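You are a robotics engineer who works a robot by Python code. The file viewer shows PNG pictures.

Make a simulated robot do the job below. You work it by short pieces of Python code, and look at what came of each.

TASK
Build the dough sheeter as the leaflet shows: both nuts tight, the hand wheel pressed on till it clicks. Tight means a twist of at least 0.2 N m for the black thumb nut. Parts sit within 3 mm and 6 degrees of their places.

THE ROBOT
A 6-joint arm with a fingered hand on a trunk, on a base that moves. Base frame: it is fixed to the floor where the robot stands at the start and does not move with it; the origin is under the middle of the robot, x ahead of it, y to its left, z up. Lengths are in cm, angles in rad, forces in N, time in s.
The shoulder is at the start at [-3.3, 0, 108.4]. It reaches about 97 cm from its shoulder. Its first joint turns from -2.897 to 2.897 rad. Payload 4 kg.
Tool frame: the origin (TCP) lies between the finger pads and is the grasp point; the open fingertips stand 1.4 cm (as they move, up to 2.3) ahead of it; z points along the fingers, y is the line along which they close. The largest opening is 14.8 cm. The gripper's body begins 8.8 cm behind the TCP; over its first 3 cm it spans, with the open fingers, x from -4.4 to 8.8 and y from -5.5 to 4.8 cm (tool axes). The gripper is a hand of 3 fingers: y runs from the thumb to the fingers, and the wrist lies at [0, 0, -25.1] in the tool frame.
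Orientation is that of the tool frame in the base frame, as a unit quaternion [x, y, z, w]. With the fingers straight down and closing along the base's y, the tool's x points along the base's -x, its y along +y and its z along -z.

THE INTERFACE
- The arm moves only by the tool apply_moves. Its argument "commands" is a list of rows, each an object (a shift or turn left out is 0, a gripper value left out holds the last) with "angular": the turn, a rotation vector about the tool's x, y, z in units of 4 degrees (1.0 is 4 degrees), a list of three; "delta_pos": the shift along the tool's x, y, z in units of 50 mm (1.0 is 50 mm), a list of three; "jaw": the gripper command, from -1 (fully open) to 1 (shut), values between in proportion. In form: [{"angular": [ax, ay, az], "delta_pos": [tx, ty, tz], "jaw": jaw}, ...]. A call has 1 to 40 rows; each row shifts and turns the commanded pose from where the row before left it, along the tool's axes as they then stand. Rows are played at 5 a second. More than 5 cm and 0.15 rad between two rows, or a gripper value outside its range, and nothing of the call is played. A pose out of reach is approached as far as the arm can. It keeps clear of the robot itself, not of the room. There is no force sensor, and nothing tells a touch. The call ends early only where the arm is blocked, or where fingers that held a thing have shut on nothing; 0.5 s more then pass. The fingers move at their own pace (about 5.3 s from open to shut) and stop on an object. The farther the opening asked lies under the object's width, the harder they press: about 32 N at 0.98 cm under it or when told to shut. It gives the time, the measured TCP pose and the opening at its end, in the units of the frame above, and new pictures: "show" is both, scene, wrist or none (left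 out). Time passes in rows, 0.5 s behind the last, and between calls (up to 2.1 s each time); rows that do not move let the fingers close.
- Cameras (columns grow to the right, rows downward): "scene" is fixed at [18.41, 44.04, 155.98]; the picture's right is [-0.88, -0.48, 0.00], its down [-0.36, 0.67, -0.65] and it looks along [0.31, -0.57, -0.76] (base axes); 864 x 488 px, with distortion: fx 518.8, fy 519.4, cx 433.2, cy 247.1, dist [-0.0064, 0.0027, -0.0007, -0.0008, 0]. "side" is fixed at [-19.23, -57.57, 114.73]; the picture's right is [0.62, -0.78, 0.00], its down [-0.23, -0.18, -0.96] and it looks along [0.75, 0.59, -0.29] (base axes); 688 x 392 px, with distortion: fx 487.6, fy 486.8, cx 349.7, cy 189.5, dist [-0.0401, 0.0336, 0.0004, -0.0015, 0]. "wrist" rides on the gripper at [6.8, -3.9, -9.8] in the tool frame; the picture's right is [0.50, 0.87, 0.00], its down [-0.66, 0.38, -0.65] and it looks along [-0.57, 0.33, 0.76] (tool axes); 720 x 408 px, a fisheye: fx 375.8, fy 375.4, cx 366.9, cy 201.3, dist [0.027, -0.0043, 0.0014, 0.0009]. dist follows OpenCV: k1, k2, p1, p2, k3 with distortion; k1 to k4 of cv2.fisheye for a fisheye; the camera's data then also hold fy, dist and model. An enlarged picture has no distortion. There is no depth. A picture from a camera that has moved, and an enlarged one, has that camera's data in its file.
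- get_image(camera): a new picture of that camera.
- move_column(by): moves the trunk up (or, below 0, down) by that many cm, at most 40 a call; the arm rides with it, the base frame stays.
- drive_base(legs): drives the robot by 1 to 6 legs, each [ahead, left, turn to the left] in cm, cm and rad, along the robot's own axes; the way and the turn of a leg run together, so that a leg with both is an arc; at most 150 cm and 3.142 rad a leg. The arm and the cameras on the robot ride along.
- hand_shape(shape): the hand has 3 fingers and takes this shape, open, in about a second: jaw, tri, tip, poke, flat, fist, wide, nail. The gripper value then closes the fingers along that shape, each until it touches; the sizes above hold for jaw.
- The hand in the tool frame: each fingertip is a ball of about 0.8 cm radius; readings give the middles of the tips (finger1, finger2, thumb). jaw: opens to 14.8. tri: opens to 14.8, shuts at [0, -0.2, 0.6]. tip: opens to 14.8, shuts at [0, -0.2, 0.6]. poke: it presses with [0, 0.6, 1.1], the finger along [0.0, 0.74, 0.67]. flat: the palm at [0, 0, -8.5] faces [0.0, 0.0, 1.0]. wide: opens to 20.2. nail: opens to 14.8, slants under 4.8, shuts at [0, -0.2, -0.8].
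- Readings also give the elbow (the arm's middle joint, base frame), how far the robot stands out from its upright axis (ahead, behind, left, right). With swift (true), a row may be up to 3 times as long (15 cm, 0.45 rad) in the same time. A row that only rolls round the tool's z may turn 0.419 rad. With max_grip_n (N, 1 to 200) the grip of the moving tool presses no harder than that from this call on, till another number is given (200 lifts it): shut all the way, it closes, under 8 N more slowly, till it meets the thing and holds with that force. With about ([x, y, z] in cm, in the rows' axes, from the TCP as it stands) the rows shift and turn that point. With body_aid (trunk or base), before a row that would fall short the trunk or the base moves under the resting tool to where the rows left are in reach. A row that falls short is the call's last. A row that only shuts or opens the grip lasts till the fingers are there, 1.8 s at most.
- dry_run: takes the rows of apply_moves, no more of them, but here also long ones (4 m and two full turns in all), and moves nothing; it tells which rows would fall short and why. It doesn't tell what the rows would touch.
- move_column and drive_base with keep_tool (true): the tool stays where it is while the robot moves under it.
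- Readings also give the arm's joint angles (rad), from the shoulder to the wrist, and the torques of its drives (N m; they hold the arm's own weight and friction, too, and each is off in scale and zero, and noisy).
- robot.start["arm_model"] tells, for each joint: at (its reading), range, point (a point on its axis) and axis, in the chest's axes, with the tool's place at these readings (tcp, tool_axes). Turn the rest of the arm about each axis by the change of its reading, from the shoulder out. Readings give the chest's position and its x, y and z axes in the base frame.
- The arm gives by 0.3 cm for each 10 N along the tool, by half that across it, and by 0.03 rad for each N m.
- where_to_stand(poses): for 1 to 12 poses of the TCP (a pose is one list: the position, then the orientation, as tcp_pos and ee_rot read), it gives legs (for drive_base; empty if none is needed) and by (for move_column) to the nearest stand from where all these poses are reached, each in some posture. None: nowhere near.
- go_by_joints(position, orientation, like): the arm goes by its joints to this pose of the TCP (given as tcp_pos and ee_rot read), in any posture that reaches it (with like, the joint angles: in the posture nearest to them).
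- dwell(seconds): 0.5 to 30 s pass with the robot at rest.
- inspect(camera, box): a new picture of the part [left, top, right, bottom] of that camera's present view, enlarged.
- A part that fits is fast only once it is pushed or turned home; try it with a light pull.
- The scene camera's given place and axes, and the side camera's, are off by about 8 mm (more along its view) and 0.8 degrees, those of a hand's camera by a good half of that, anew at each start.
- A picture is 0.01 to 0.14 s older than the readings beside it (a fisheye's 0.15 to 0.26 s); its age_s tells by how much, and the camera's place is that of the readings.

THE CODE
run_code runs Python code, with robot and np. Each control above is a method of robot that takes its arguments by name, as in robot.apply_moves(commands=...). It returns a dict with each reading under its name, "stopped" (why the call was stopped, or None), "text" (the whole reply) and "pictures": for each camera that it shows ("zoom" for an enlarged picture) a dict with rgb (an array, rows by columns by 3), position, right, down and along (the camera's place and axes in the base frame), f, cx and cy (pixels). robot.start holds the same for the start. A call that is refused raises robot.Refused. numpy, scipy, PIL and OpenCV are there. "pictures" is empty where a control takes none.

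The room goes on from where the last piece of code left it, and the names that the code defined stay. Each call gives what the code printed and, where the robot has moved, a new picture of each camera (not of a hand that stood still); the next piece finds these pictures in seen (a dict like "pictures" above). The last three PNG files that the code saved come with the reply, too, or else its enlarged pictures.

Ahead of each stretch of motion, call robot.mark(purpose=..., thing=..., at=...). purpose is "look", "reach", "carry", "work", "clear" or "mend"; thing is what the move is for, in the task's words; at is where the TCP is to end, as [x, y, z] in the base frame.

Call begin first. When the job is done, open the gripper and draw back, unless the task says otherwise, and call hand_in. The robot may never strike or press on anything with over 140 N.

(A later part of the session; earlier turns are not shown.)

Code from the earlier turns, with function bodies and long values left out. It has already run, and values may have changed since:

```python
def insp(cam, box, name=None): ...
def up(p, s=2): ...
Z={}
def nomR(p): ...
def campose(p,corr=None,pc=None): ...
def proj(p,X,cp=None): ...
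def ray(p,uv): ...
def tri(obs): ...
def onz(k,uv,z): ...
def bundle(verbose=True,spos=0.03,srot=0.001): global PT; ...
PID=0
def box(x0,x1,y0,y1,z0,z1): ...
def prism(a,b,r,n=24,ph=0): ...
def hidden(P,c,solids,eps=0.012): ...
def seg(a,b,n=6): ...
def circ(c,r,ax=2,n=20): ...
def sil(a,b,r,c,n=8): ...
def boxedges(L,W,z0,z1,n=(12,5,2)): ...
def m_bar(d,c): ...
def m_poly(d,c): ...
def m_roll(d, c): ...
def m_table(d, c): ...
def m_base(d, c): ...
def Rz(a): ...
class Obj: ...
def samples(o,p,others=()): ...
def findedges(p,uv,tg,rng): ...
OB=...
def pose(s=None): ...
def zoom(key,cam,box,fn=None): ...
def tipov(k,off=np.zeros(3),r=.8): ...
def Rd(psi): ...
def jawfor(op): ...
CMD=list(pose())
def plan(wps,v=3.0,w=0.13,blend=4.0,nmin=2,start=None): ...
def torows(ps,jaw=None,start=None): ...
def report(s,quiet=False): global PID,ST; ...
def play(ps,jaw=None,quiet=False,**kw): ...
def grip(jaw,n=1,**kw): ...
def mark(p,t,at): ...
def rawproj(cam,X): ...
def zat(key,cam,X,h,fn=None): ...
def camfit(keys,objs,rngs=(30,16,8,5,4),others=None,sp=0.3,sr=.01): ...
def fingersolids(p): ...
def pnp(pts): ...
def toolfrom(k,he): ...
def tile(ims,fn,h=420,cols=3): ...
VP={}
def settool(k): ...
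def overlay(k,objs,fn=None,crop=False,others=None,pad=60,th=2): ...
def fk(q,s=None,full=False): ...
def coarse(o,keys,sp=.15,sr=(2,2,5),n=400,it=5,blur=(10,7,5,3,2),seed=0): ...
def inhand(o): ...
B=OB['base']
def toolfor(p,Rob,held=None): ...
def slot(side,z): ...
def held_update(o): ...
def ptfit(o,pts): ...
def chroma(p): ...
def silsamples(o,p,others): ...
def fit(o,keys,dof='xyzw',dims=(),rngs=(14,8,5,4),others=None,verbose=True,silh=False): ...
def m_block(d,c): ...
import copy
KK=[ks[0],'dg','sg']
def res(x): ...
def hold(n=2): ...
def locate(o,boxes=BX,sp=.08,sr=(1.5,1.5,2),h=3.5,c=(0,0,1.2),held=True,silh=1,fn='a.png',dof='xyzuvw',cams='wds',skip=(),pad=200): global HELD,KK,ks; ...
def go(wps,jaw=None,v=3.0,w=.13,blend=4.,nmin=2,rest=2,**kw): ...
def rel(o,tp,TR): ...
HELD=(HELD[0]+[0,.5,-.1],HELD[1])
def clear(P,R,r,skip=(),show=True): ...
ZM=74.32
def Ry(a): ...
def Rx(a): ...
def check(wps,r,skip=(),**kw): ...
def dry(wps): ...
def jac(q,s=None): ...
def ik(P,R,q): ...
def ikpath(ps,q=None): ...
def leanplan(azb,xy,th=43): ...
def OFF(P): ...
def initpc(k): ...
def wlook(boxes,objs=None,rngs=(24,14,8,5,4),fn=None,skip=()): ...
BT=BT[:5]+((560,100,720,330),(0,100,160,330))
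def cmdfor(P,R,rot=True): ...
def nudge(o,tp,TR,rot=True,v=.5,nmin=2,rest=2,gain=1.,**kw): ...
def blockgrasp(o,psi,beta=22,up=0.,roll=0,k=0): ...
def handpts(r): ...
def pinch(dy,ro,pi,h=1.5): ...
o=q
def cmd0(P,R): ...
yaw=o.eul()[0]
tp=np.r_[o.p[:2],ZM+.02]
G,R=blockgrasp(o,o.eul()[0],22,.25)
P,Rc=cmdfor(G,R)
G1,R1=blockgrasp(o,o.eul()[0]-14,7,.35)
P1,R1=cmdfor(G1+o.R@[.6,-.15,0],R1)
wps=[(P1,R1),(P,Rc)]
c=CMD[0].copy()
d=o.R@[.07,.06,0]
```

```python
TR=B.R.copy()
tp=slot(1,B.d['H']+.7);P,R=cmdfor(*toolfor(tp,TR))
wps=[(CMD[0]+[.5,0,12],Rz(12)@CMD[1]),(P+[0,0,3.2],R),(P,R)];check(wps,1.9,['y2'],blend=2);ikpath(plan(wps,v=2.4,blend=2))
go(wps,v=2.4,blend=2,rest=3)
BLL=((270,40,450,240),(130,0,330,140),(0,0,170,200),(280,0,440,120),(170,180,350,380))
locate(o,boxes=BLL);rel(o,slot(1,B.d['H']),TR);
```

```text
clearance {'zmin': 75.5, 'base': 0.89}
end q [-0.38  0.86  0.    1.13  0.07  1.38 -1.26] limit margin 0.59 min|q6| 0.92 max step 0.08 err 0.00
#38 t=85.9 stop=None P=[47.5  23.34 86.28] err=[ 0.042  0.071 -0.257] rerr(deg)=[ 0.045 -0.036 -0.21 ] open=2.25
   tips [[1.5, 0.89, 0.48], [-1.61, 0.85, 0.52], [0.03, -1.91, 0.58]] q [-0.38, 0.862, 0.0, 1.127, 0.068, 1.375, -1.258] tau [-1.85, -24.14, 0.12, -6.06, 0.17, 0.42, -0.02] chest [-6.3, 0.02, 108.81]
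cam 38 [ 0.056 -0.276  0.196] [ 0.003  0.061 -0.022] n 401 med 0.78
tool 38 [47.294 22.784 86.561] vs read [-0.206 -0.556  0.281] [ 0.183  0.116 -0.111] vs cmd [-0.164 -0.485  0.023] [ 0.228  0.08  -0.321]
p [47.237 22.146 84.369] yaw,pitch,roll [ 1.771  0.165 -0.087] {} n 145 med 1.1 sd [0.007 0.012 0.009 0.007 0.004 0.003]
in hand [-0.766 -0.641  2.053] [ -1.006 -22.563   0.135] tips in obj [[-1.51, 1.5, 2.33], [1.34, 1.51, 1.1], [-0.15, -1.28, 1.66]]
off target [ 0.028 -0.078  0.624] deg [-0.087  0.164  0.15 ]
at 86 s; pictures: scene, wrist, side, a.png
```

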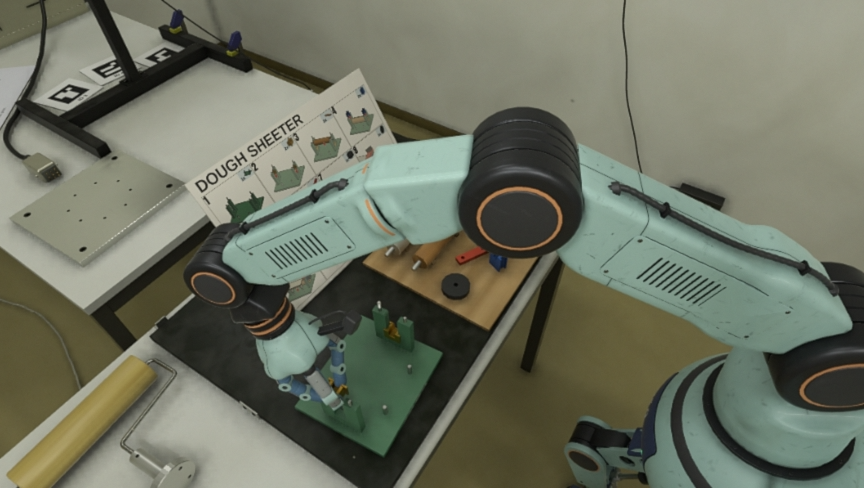

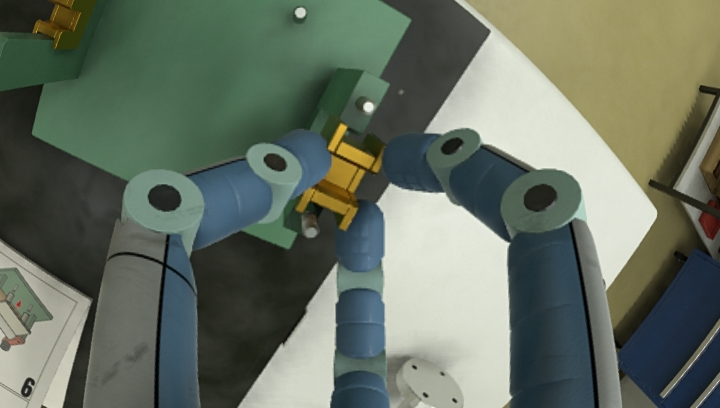

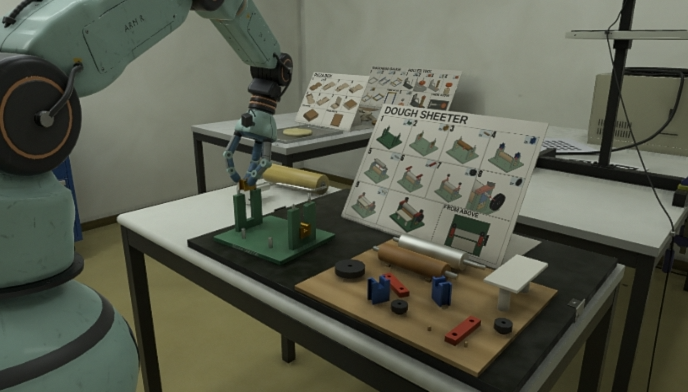

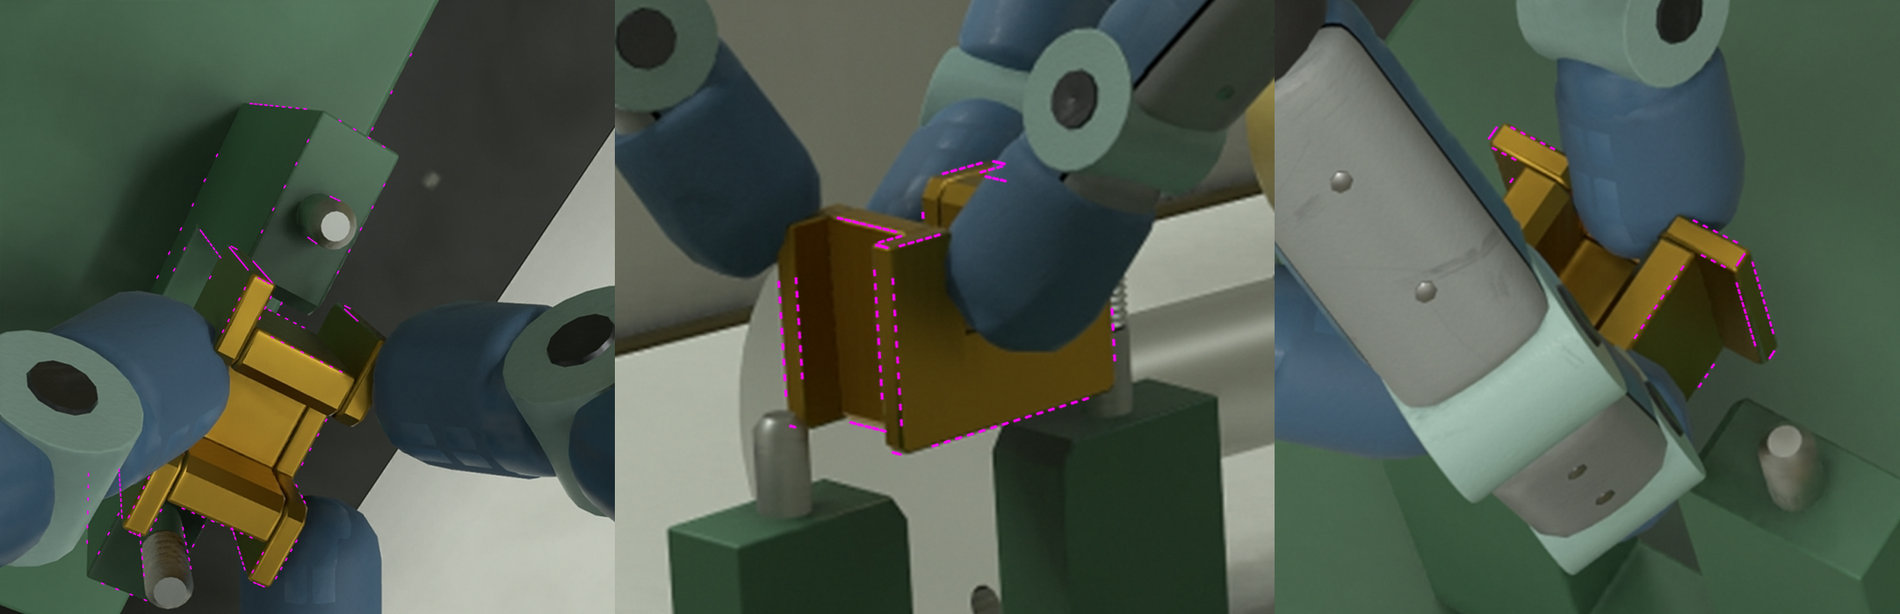

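```python
nudge(o,slot(1,B.d['H']+.22),TR,rot=False)
locate(o,boxes=BLL,sp=0);d,a=rel(o,slot(1,B.d['H']),TR)
def start_in(d,depth=.7):
    c=CMD[0].copy();R=CMD[1];x,y,z=-d
    play([(c+B.R@v,R) for v in([x*.7,y,0],[x*.9,y,z*.6],[x*.9,y,z-.15],[x*.9,y,z-.4],[x*.9,y,z-depth],[x*.9,y,z-depth],[x*.9,y,z-depth])])
```

```text
#39 t=87.0 stop=None P=[47.49 23.4  85.92] err=[ 0.062  0.054 -0.213] rerr(deg)=[ 0.045 -0.036 -0.21 ] open=2.25
   tips [[1.5, 0.89, 0.48], [-1.61, 0.85, 0.52], [0.03, -1.91, 0.58]] q [-0.384, 0.871, 0.0, 1.126, 0.068, 1.368, -1.257] tau [-1.63, -23.65, 0.02, -6.66, 0.12, 0.47, -0.08] chest [-6.3, 0.02, 108.81]
cam 39 [-0.18  -0.284  0.132] [0.005 0.058 0.128] n 379 med 0.61
tool 39 [47.253 22.94  86.074] vs read [-0.237 -0.46   0.154] [ 0.155  0.145 -0.114] vs cmd [-0.175 -0.406 -0.059] [ 0.2    0.109 -0.325]
p [47.198 22.323 83.882] yaw,pitch,roll [1.638 0.101 0.421] {} n 143 med 1.25 sd [0.008 0.017 0.01  0.008 0.006 0.004]
in hand [-0.77  -0.619  2.052] [ -1.146 -22.655   0.725] tips in obj [[-1.52, 1.49, 2.32], [1.34, 1.5, 1.08], [-0.15, -1.29, 1.67]]
off target [-0.006  0.101  0.137] deg [0.421 0.101 0.016]
at 87 s; pictures: scene, wrist, side, a.png
```

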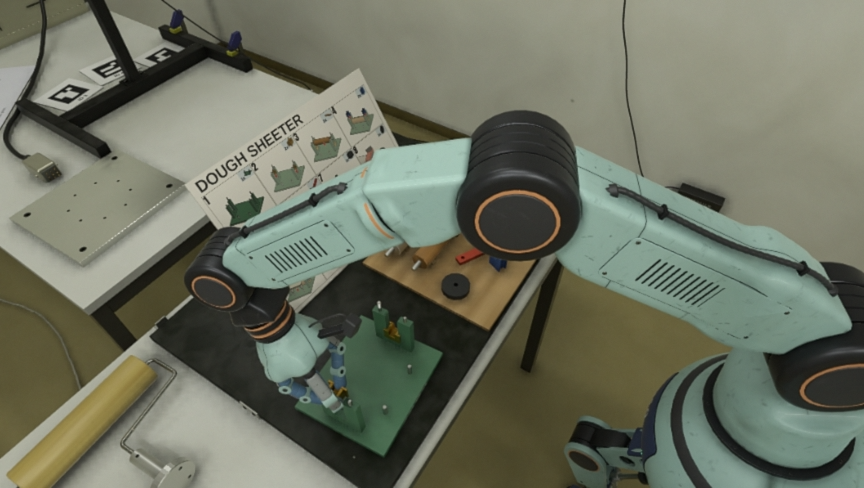

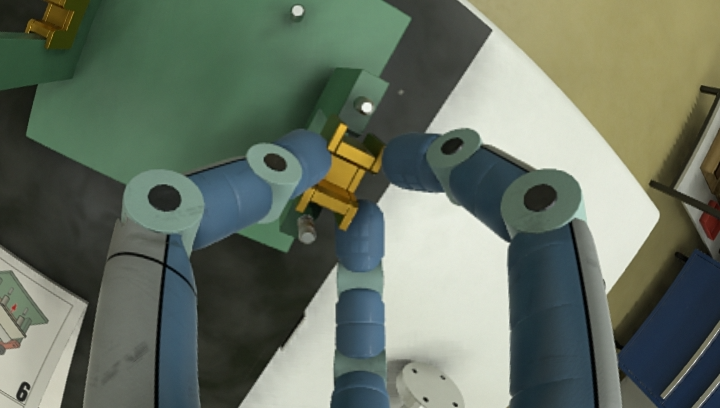

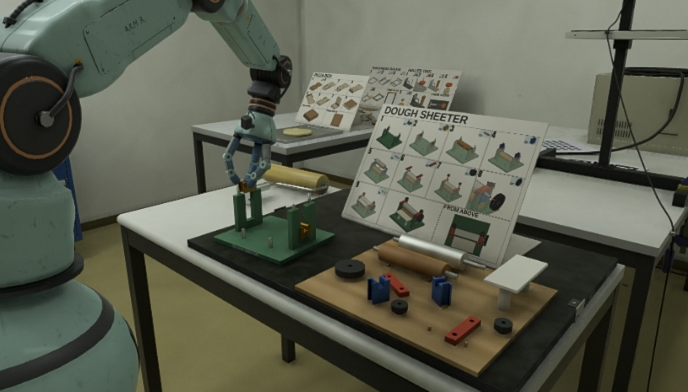

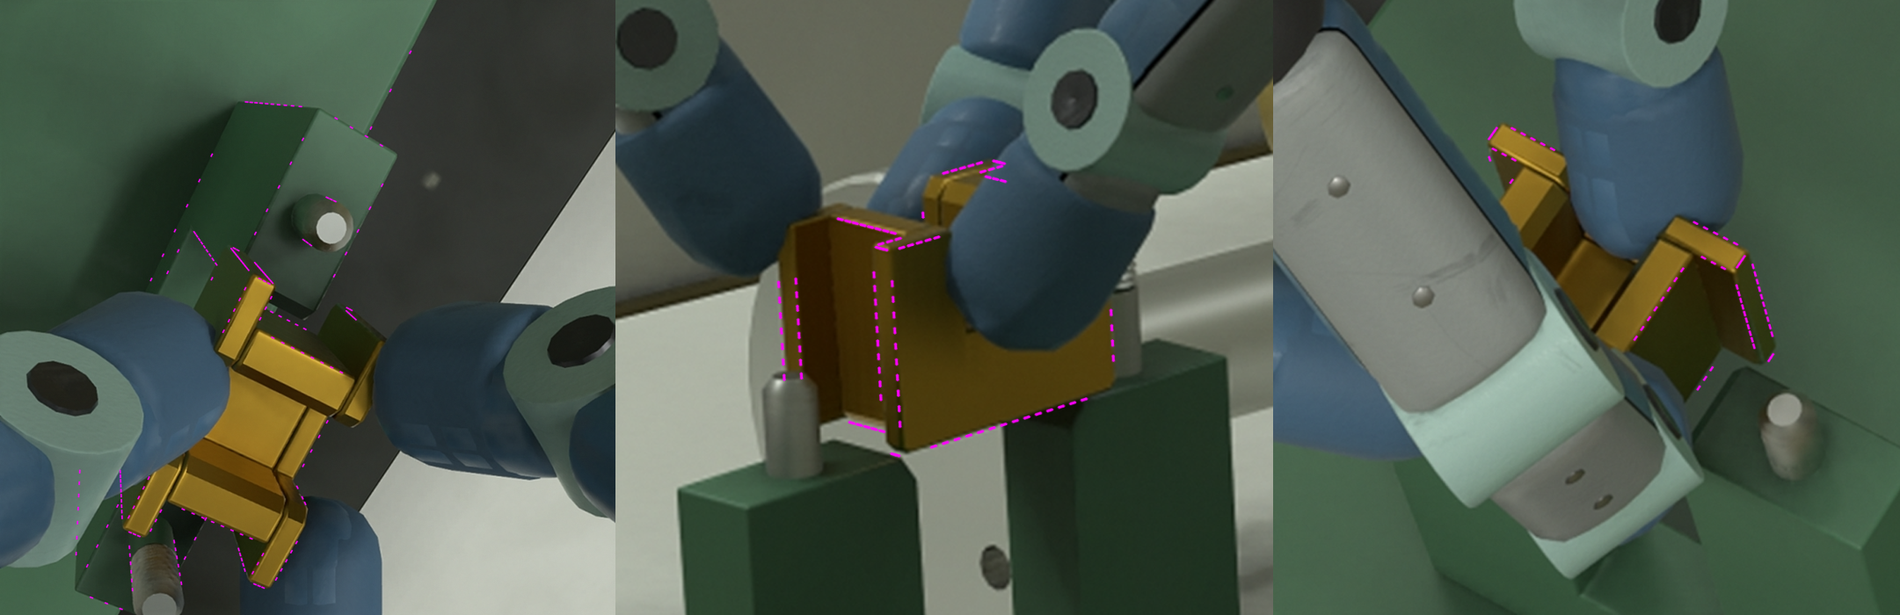

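```python
c=CMD[0].copy();R=CMD[1]
play([(c+B.R@v,R) for v in([0,-.09,0],[0,-.09,-.08],[0,-.09,-.2],[0,-.09,-.3],[0,-.09,-.3],[0,-.09,-.3])])
locate(o,boxes=BLL,sp=0);d,a=rel(o,slot(1,B.d['H']),TR)
```

```text
#40 t=88.3 stop=None P=[47.38 23.3  85.6 ] err=[-0.05   0.044 -0.233] rerr(deg)=[ 0.045 -0.036 -0.21 ] open=2.25
   tips [[1.5, 0.89, 0.48], [-1.61, 0.85, 0.52], [0.03, -1.91, 0.58]] q [-0.38, 0.873, 0.0, 1.131, 0.068, 1.361, -1.26] tau [-1.75, -23.79, 0.09, -6.22, 0.18, 0.51, -0.01] chest [-6.3, 0.02, 108.81]
cam 40 [-0.105 -0.325  0.071] [0.079 0.114 0.066] n 378 med 0.76
tool 40 [47.247 22.789 85.722] vs read [-0.133 -0.511  0.122] [ 0.153  0.152 -0.126] vs cmd [-0.183 -0.468 -0.111] [ 0.197  0.116 -0.336]
p [47.191 22.172 83.56 ] yaw,pitch,roll [ 1.694 -0.17   0.575] {} n 129 med 1.34 sd [0.008 0.016 0.011 0.008 0.005 0.004]
in hand [-0.758 -0.618  2.025] [ -1.075 -22.934   0.854] tips in obj [[-1.5, 1.5, 2.29], [1.35, 1.5, 1.04], [-0.14, -1.28, 1.65]]
off target [-0.016 -0.05  -0.185] deg [ 0.575 -0.169  0.074]
at 88 s; pictures: scene, wrist, side, a.png
```

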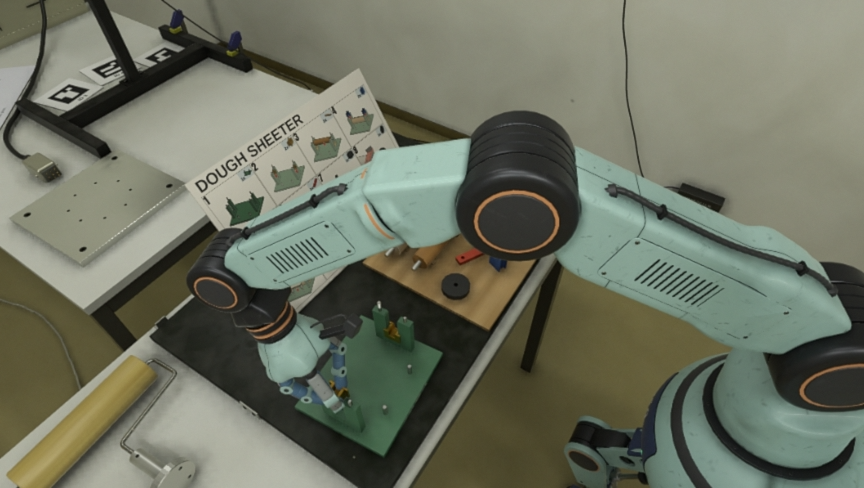

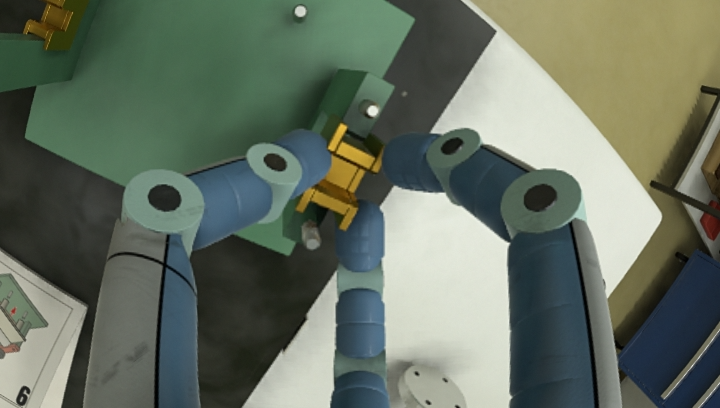

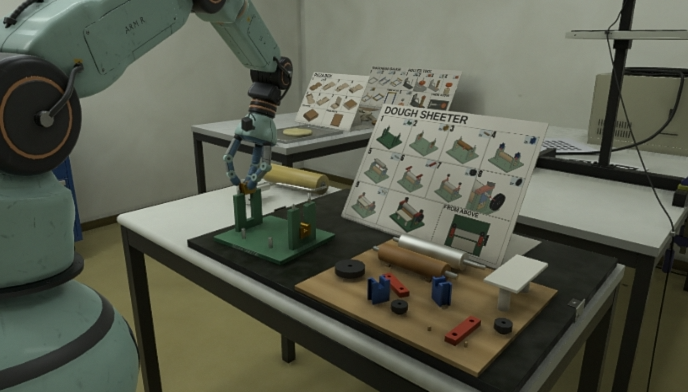

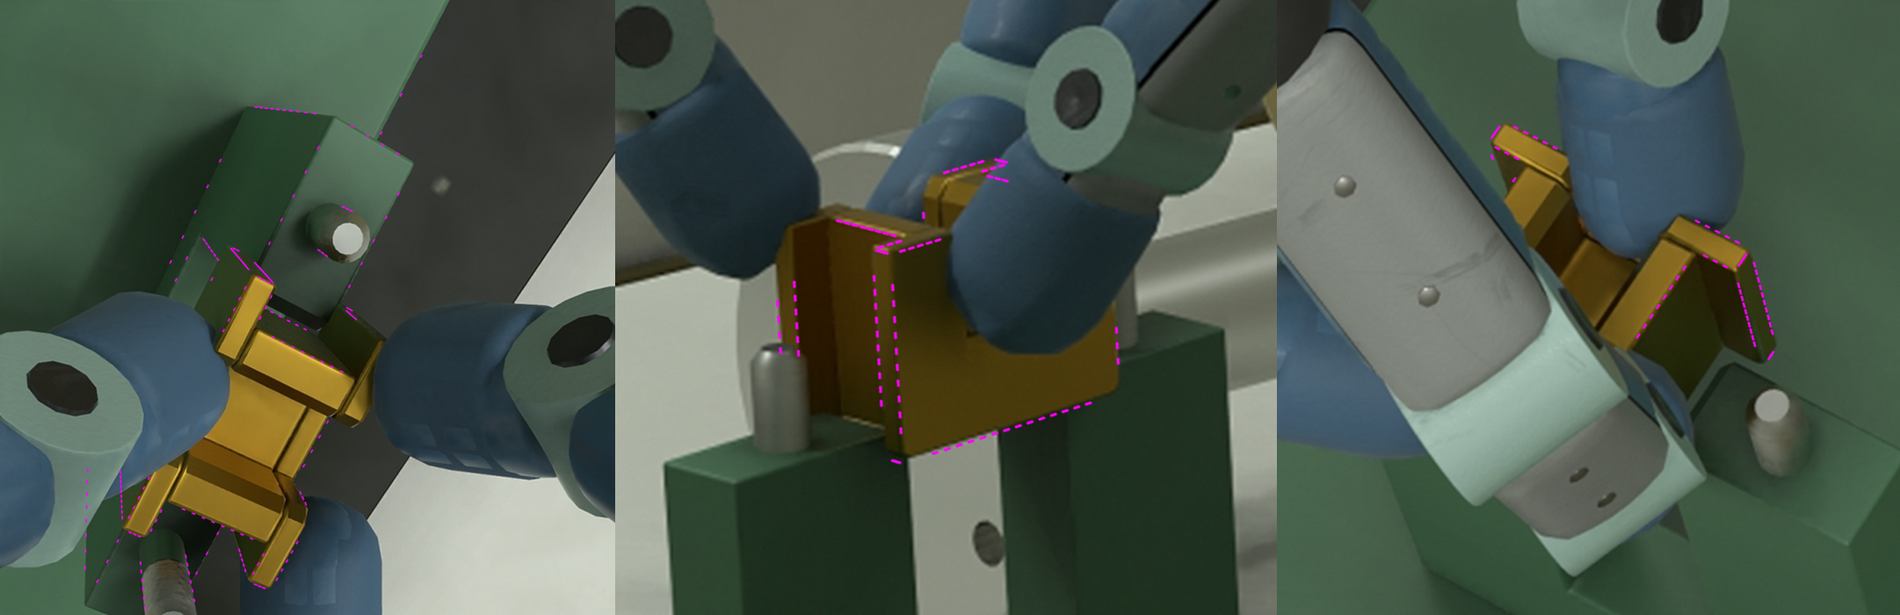

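```python
go([(CMD[0]+[.02,.03,-6.15],None)],v=.85,rest=1)
locate(o,boxes=((270,40,450,240),(130,0,330,140),(0,0,170,200),(280,0,520,140),(170,180,350,380)),sp=0);d,a=rel(o,slot(1,B.d['h0']),TR)
```

```text
#41 t=90.6 stop=None P=[47.61 23.41 79.45] err=[ 0.16   0.124 -0.233] rerr(deg)=[ 0.042  0.076 -0.211] open=2.25
   tips [[1.5, 0.89, 0.48], [-1.36, 0.91, 0.48], [0.03, -1.91, 0.58]] q [-0.375, 0.977, 0.0, 1.107, 0.068, 1.281, -1.271] tau [-1.34, -25.17, 0.09, -6.27, -0.03, 0.06, -0.04] chest [-6.32, 0.02, 108.81]
cam 41 [-0.113 -0.288  0.264] [-0.034  0.023 -0.   ] n 212 med 0.57
tool 41 [47.342 22.866 79.823] vs read [-0.268 -0.544  0.373] [ 0.117  0.038 -0.167] vs cmd [-0.109 -0.421  0.14 ] [ 0.16   0.114 -0.378]
p [47.306 22.259 77.533] yaw,pitch,roll [ 1.684 -0.406  0.646] {} n 86 med 0.61 sd [0.017 0.017 0.01  0.008 0.008 0.005]
in hand [-0.828 -0.608  2.135] [ -1.042 -23.169   0.949] tips in obj [[-1.51, 1.5, 2.42], [1.12, 1.55, 1.3], [-0.15, -1.29, 1.78]]
off target [0.101 0.033 0.139] deg [ 0.646 -0.405  0.065]
at 91 s; pictures: scene, wrist, side, a.png
```

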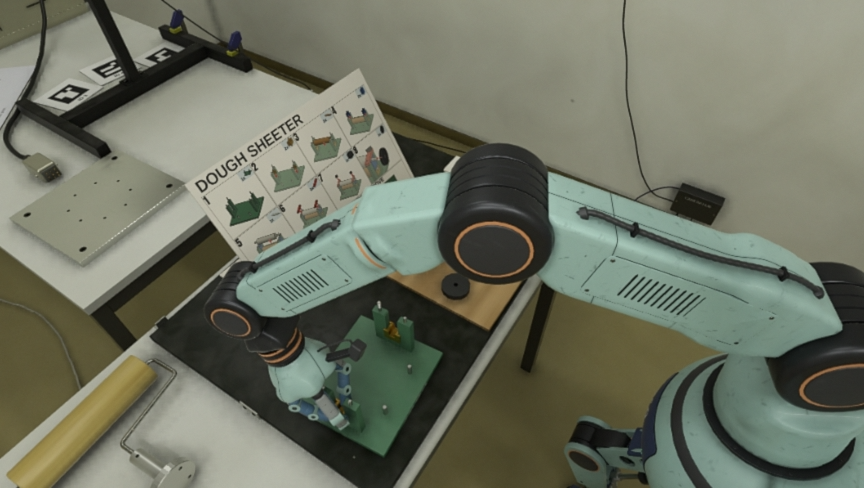

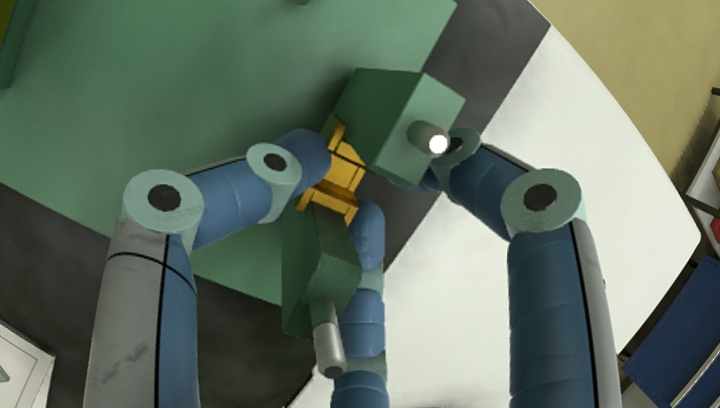

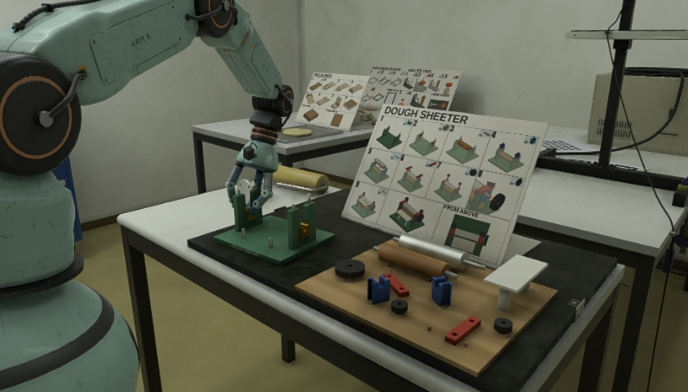

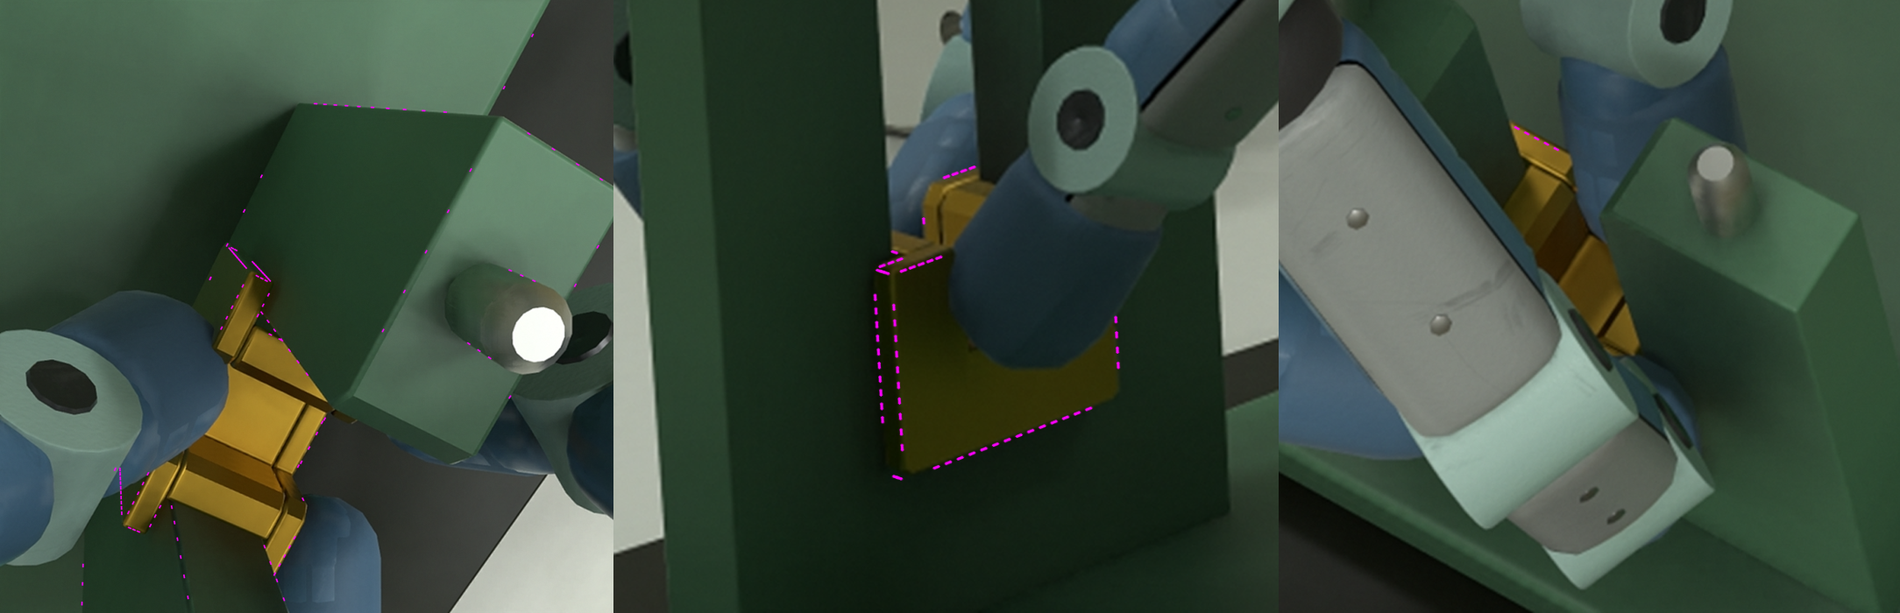

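```python
mark('clear','second brass bearing block',CMD[0]+[0,0,11])
play([(CMD[0]+[-.05,0,-.1],CMD[1])]*2,jaw=lambda i,n:jawfor(4.2) if i else None)
o.p=slot(1,B.d['h0']);o.R=TR.copy()
o=OB['wood']
def rollgrasp(o,dy=0):
    R=Rd(o.eul()[0]-90);return o.w([.8,dy,0]),R
G,R=rollgrasp(o);print(clear(G,R,4.2));BIAS=np.array([-.05,.12,-.12]);P,Rc=cmd0(G+[0,0,3.5],R)
wps=[(CMD[0]+[0,0,11.5],None),(np.r_[P[0]-1,P[1]+8,91.5],Rc),(P+[0,0,5],Rc),(P,Rc)];check(wps,2.9,blend=2.5);ps=plan(wps,v=3.5,blend=2.5);ikpath(ps)
mark('reach','wooden roller',G)
play(ps+ps[-1:]*2,jaw=lambda i,n:jawfor(6.8) if i>4 else None,max_grip_n=8)
ks=wlook(BT,fn='a.png');inhand(o);print((VP[PID][0]-G)@o.R)
zoom('sb2','scene',[285,290,455,460]);zoom('db2','side',[205,170,345,275])
for n in('y1','y2','base'): q=copy.deepcopy(OB[n]);fit(q,['sb2','db2'],others=[B] if n!='base' else [OB['y1'],OB['y2']],rngs=(6,4));print(n,q.p-OB[n].p)
up(Z['db2']).save('b.png')
```

```text
#42 t=91.7 stop=None P=[47.46 23.37 79.39] err=[ 0.06   0.084 -0.193] rerr(deg)=[ 0.045 -0.036 -0.21 ] open=4.34
   tips [[2.35, 1.41, 0.65], [-2.5, 1.45, 0.66], [0.01, -3.0, 0.54]] q [-0.375, 0.979, 0.0, 1.107, 0.068, 1.279, -1.271] tau [-1.74, -23.92, -0.23, -5.96, 0.13, 0.44, -0.02] chest [-6.3, 0.02, 108.81]
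{'b1': 1.09, 'wood': 0.39, 'steel': 0.65, 'zmin': 75.48}
clearance {'y2': 0.5, 'base': 0.61, 'zmin': 77.6, 'wood': 1.0}
end q [ 0.3   0.77  0.    1.45  0.07  0.76 -0.28] limit margin 0.58 min|q6| 0.76 max step 0.10 err 0.00
#43 t=96.8 stop=None P=[ 52.85 -17.06  80.01] err=[-0.106  0.054 -0.321] rerr(deg)=[0.052 0.084 0.117] open=6.7
   tips [[3.55, 2.05, 0.61], [-3.57, 2.08, 0.61], [0.03, -4.2, 0.56]] q [0.295, 0.773, 0.0, 1.456, 0.07, 0.757, -0.283] tau [0.77, -22.67, 0.37, -5.53, 0.06, -0.02, -0.03] chest [-6.31, 0.03, 108.81]
cam 43 [ 0.193 -0.188  0.283] [-0.015  0.02  -0.063] n 893 med 0.58
tool 43 [ 52.707 -17.272  80.397] vs read [-0.143 -0.212  0.387] [ 0.147 -0.207 -0.158] vs cmd [-0.249 -0.158  0.066] [ 0.198 -0.123 -0.041]
in hand [ 0.    -0.759  3.484] [89.871  0.119 -0.076] tips in obj [[2.79, 3.55, 2.88], [2.84, -3.57, 2.88], [-3.45, 0.02, 2.92]]
[-0.049 -0.003  3.486]
p [47.604  6.301 77.407] yaw,pitch,roll [-179.127    0.       0.   ] {} n 200 med 0.63 sd [0.015 0.016 0.017 0.009]
y1 [-0.053 -0.024  0.014]
p [47.243 22.171 77.42 ] yaw,pitch,roll [1.406 0.    0.   ] {} n 194 med 0.59 sd [0.015 0.012 0.018 0.009]
y2 [ 0.036 -0.051  0.027]
p [47.42  14.282 75.493] yaw,pitch,roll [1.622 0.    0.   ] {} n 579 med 0.5 sd [0.008 0.008 0.011 0.001]
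base [-0.012  0.008  0.007]
at 97 s; pictures: scene, wrist, side, a.png, b.png
```

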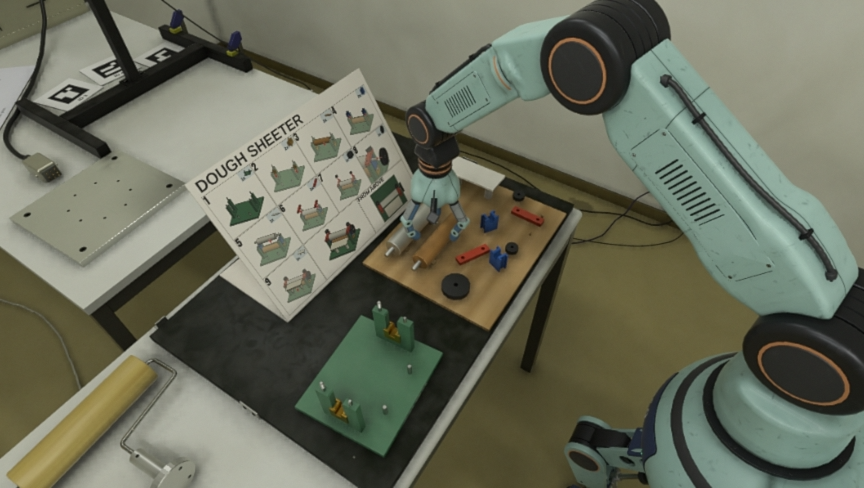

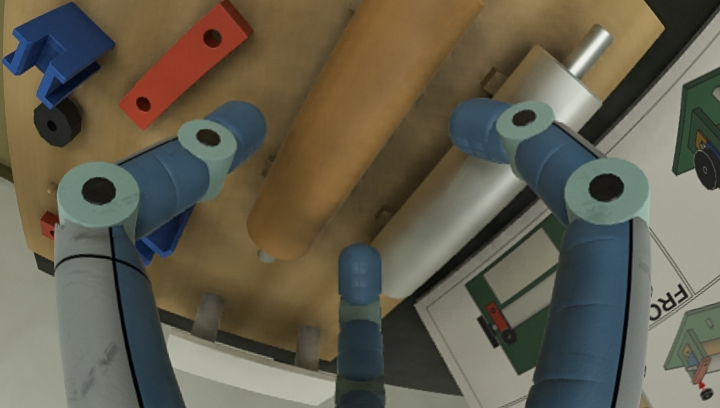

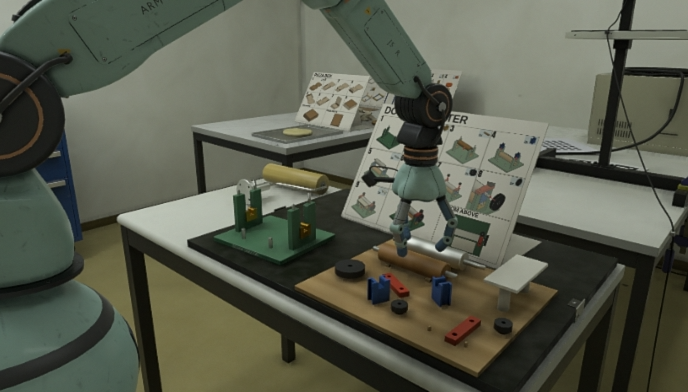

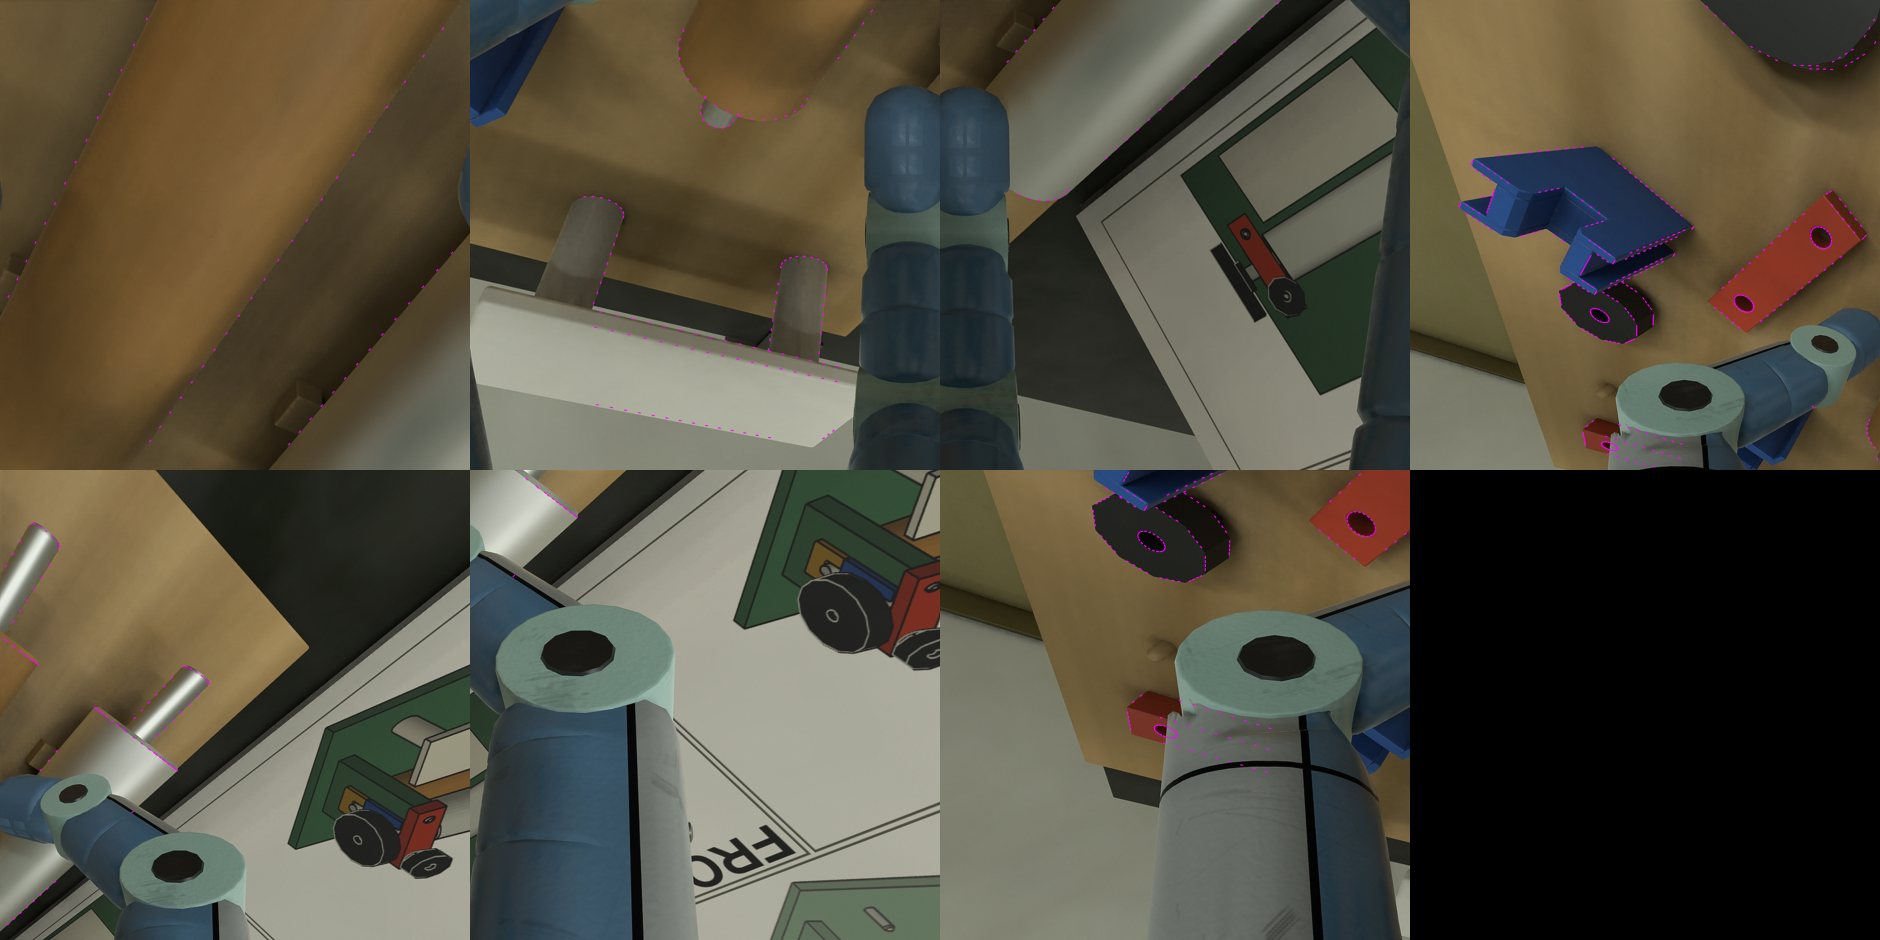

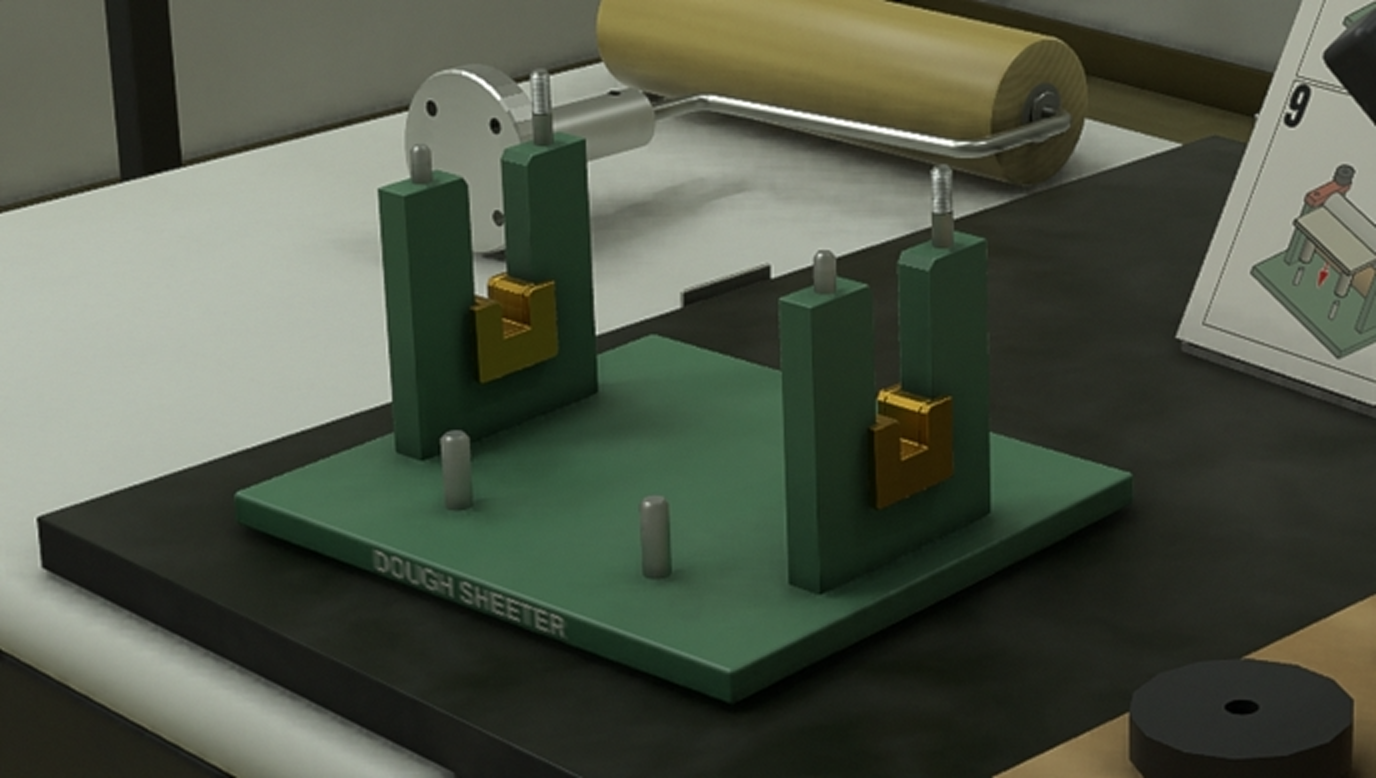

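```python
for n in('y1','y2'): fit(OB[n],['sb2','db2'],others=[B],rngs=(6,4),verbose=False)
P,Rc=cmdfor(G,R);go([(P,Rc)],v=1.3,rest=0)
play(hold(6),jaw=1,max_grip_n=7)
mark('carry','wooden roller',B.w([.8,0,3.6]))
go([(CMD[0]+[0,0,.8],None)],v=.5,rest=2)
def locroll(o,boxes,held=True,dof='xyzuw',fn='a.png',rngs=(24,14,8,5),sp=0):
    global HELD,ks,KK
    ks=wlook(boxes,skip=[n for n in OB if OB[n] is o])
    if held: held_update(o)
    KK=[]
    for i,y in enumerate((-8,8)):
        for cam in('side','scene'): k=zat(f'r{cam}{i}',cam,o.w([0,y,0]),3.5);Z[k]['tool']=VP[PID];KK.append(k)
    if sp:
        coarse(o,KK,sp=sp,sr=(2,.01,2))
    fit(o,KK,dof,rngs=rngs);HELD=inhand(o);tile([overlay(k,[o]) for k in KK],fn,520,2)
o.p=o.p+[0,0,.8];locroll(o,BT,held=False,sp=.2)
```

```text
#44 t=98.1 stop=None P=[ 52.77 -17.02  76.72] err=[-0.235  0.094 -0.125] rerr(deg)=[ 0.12  -0.039  0.246] open=6.7
   tips [[3.55, 2.05, 0.61], [-3.57, 2.08, 0.61], [0.03, -4.2, 0.56]] q [0.293, 0.834, 0.0, 1.449, 0.073, 0.705, -0.284] tau [0.85, -22.91, 0.18, -5.25, 0.13, -0.02, -0.08] chest [-6.3, 0.02, 108.81]
#45 t=101.3 stop=None P=[ 52.78 -17.02  76.68] err=[-0.225  0.094 -0.165] rerr(deg)=[ 0.12  -0.039  0.246] open=4.11
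   tips [[1.79, 1.28, 0.41], [-1.43, 1.3, 0.41], [-0.01, -3.32, 0.63]] q [0.293, 0.834, 0.0, 1.449, 0.073, 0.702, -0.284] tau [0.9, -23.63, 0.27, -6.13, 0.02, 0.07, 0.0] chest [-6.29, 0.02, 108.81]
#46 t=102.6 stop=None P=[ 52.96 -17.02  77.53] err=[-0.045  0.094 -0.115] rerr(deg)=[ 0.115 -0.201  0.246] open=4.1
   tips [[1.79, 1.28, 0.41], [-1.43, 1.3, 0.41], [-0.01, -3.32, 0.63]] q [0.293, 0.824, 0.0, 1.445, 0.072, 0.717, -0.284] tau [0.79, -23.71, 0.15, -6.0, 0.03, 0.05, -0.03] chest [-6.3, 0.02, 108.81]
cam 46 [-0.045 -0.141  0.087] [-0.068 -0.073 -0.014] n 760 med 0.67
tool 46 [ 52.748 -17.296  77.618] vs read [-0.212 -0.276  0.088] [ 0.08  -0.203 -0.136] vs cmd [-0.257 -0.182 -0.027] [ 0.194 -0.405  0.11 ]
p [ 51.711 -17.08   78.056] yaw,pitch,roll [-3.178 -0.063 -1.194] {} n 214 med 0.58 sd [0.007 0.007 0.007 0.001 0.001]
in hand [ 0.152 -1.046 -0.442] [90.361  0.219 -1.206] tips in obj [[2.34, 1.64, -0.81], [2.34, -1.58, -0.88], [-2.27, -0.12, -1.08]]
at 103 s; pictures: scene, wrist, side, a.png
```

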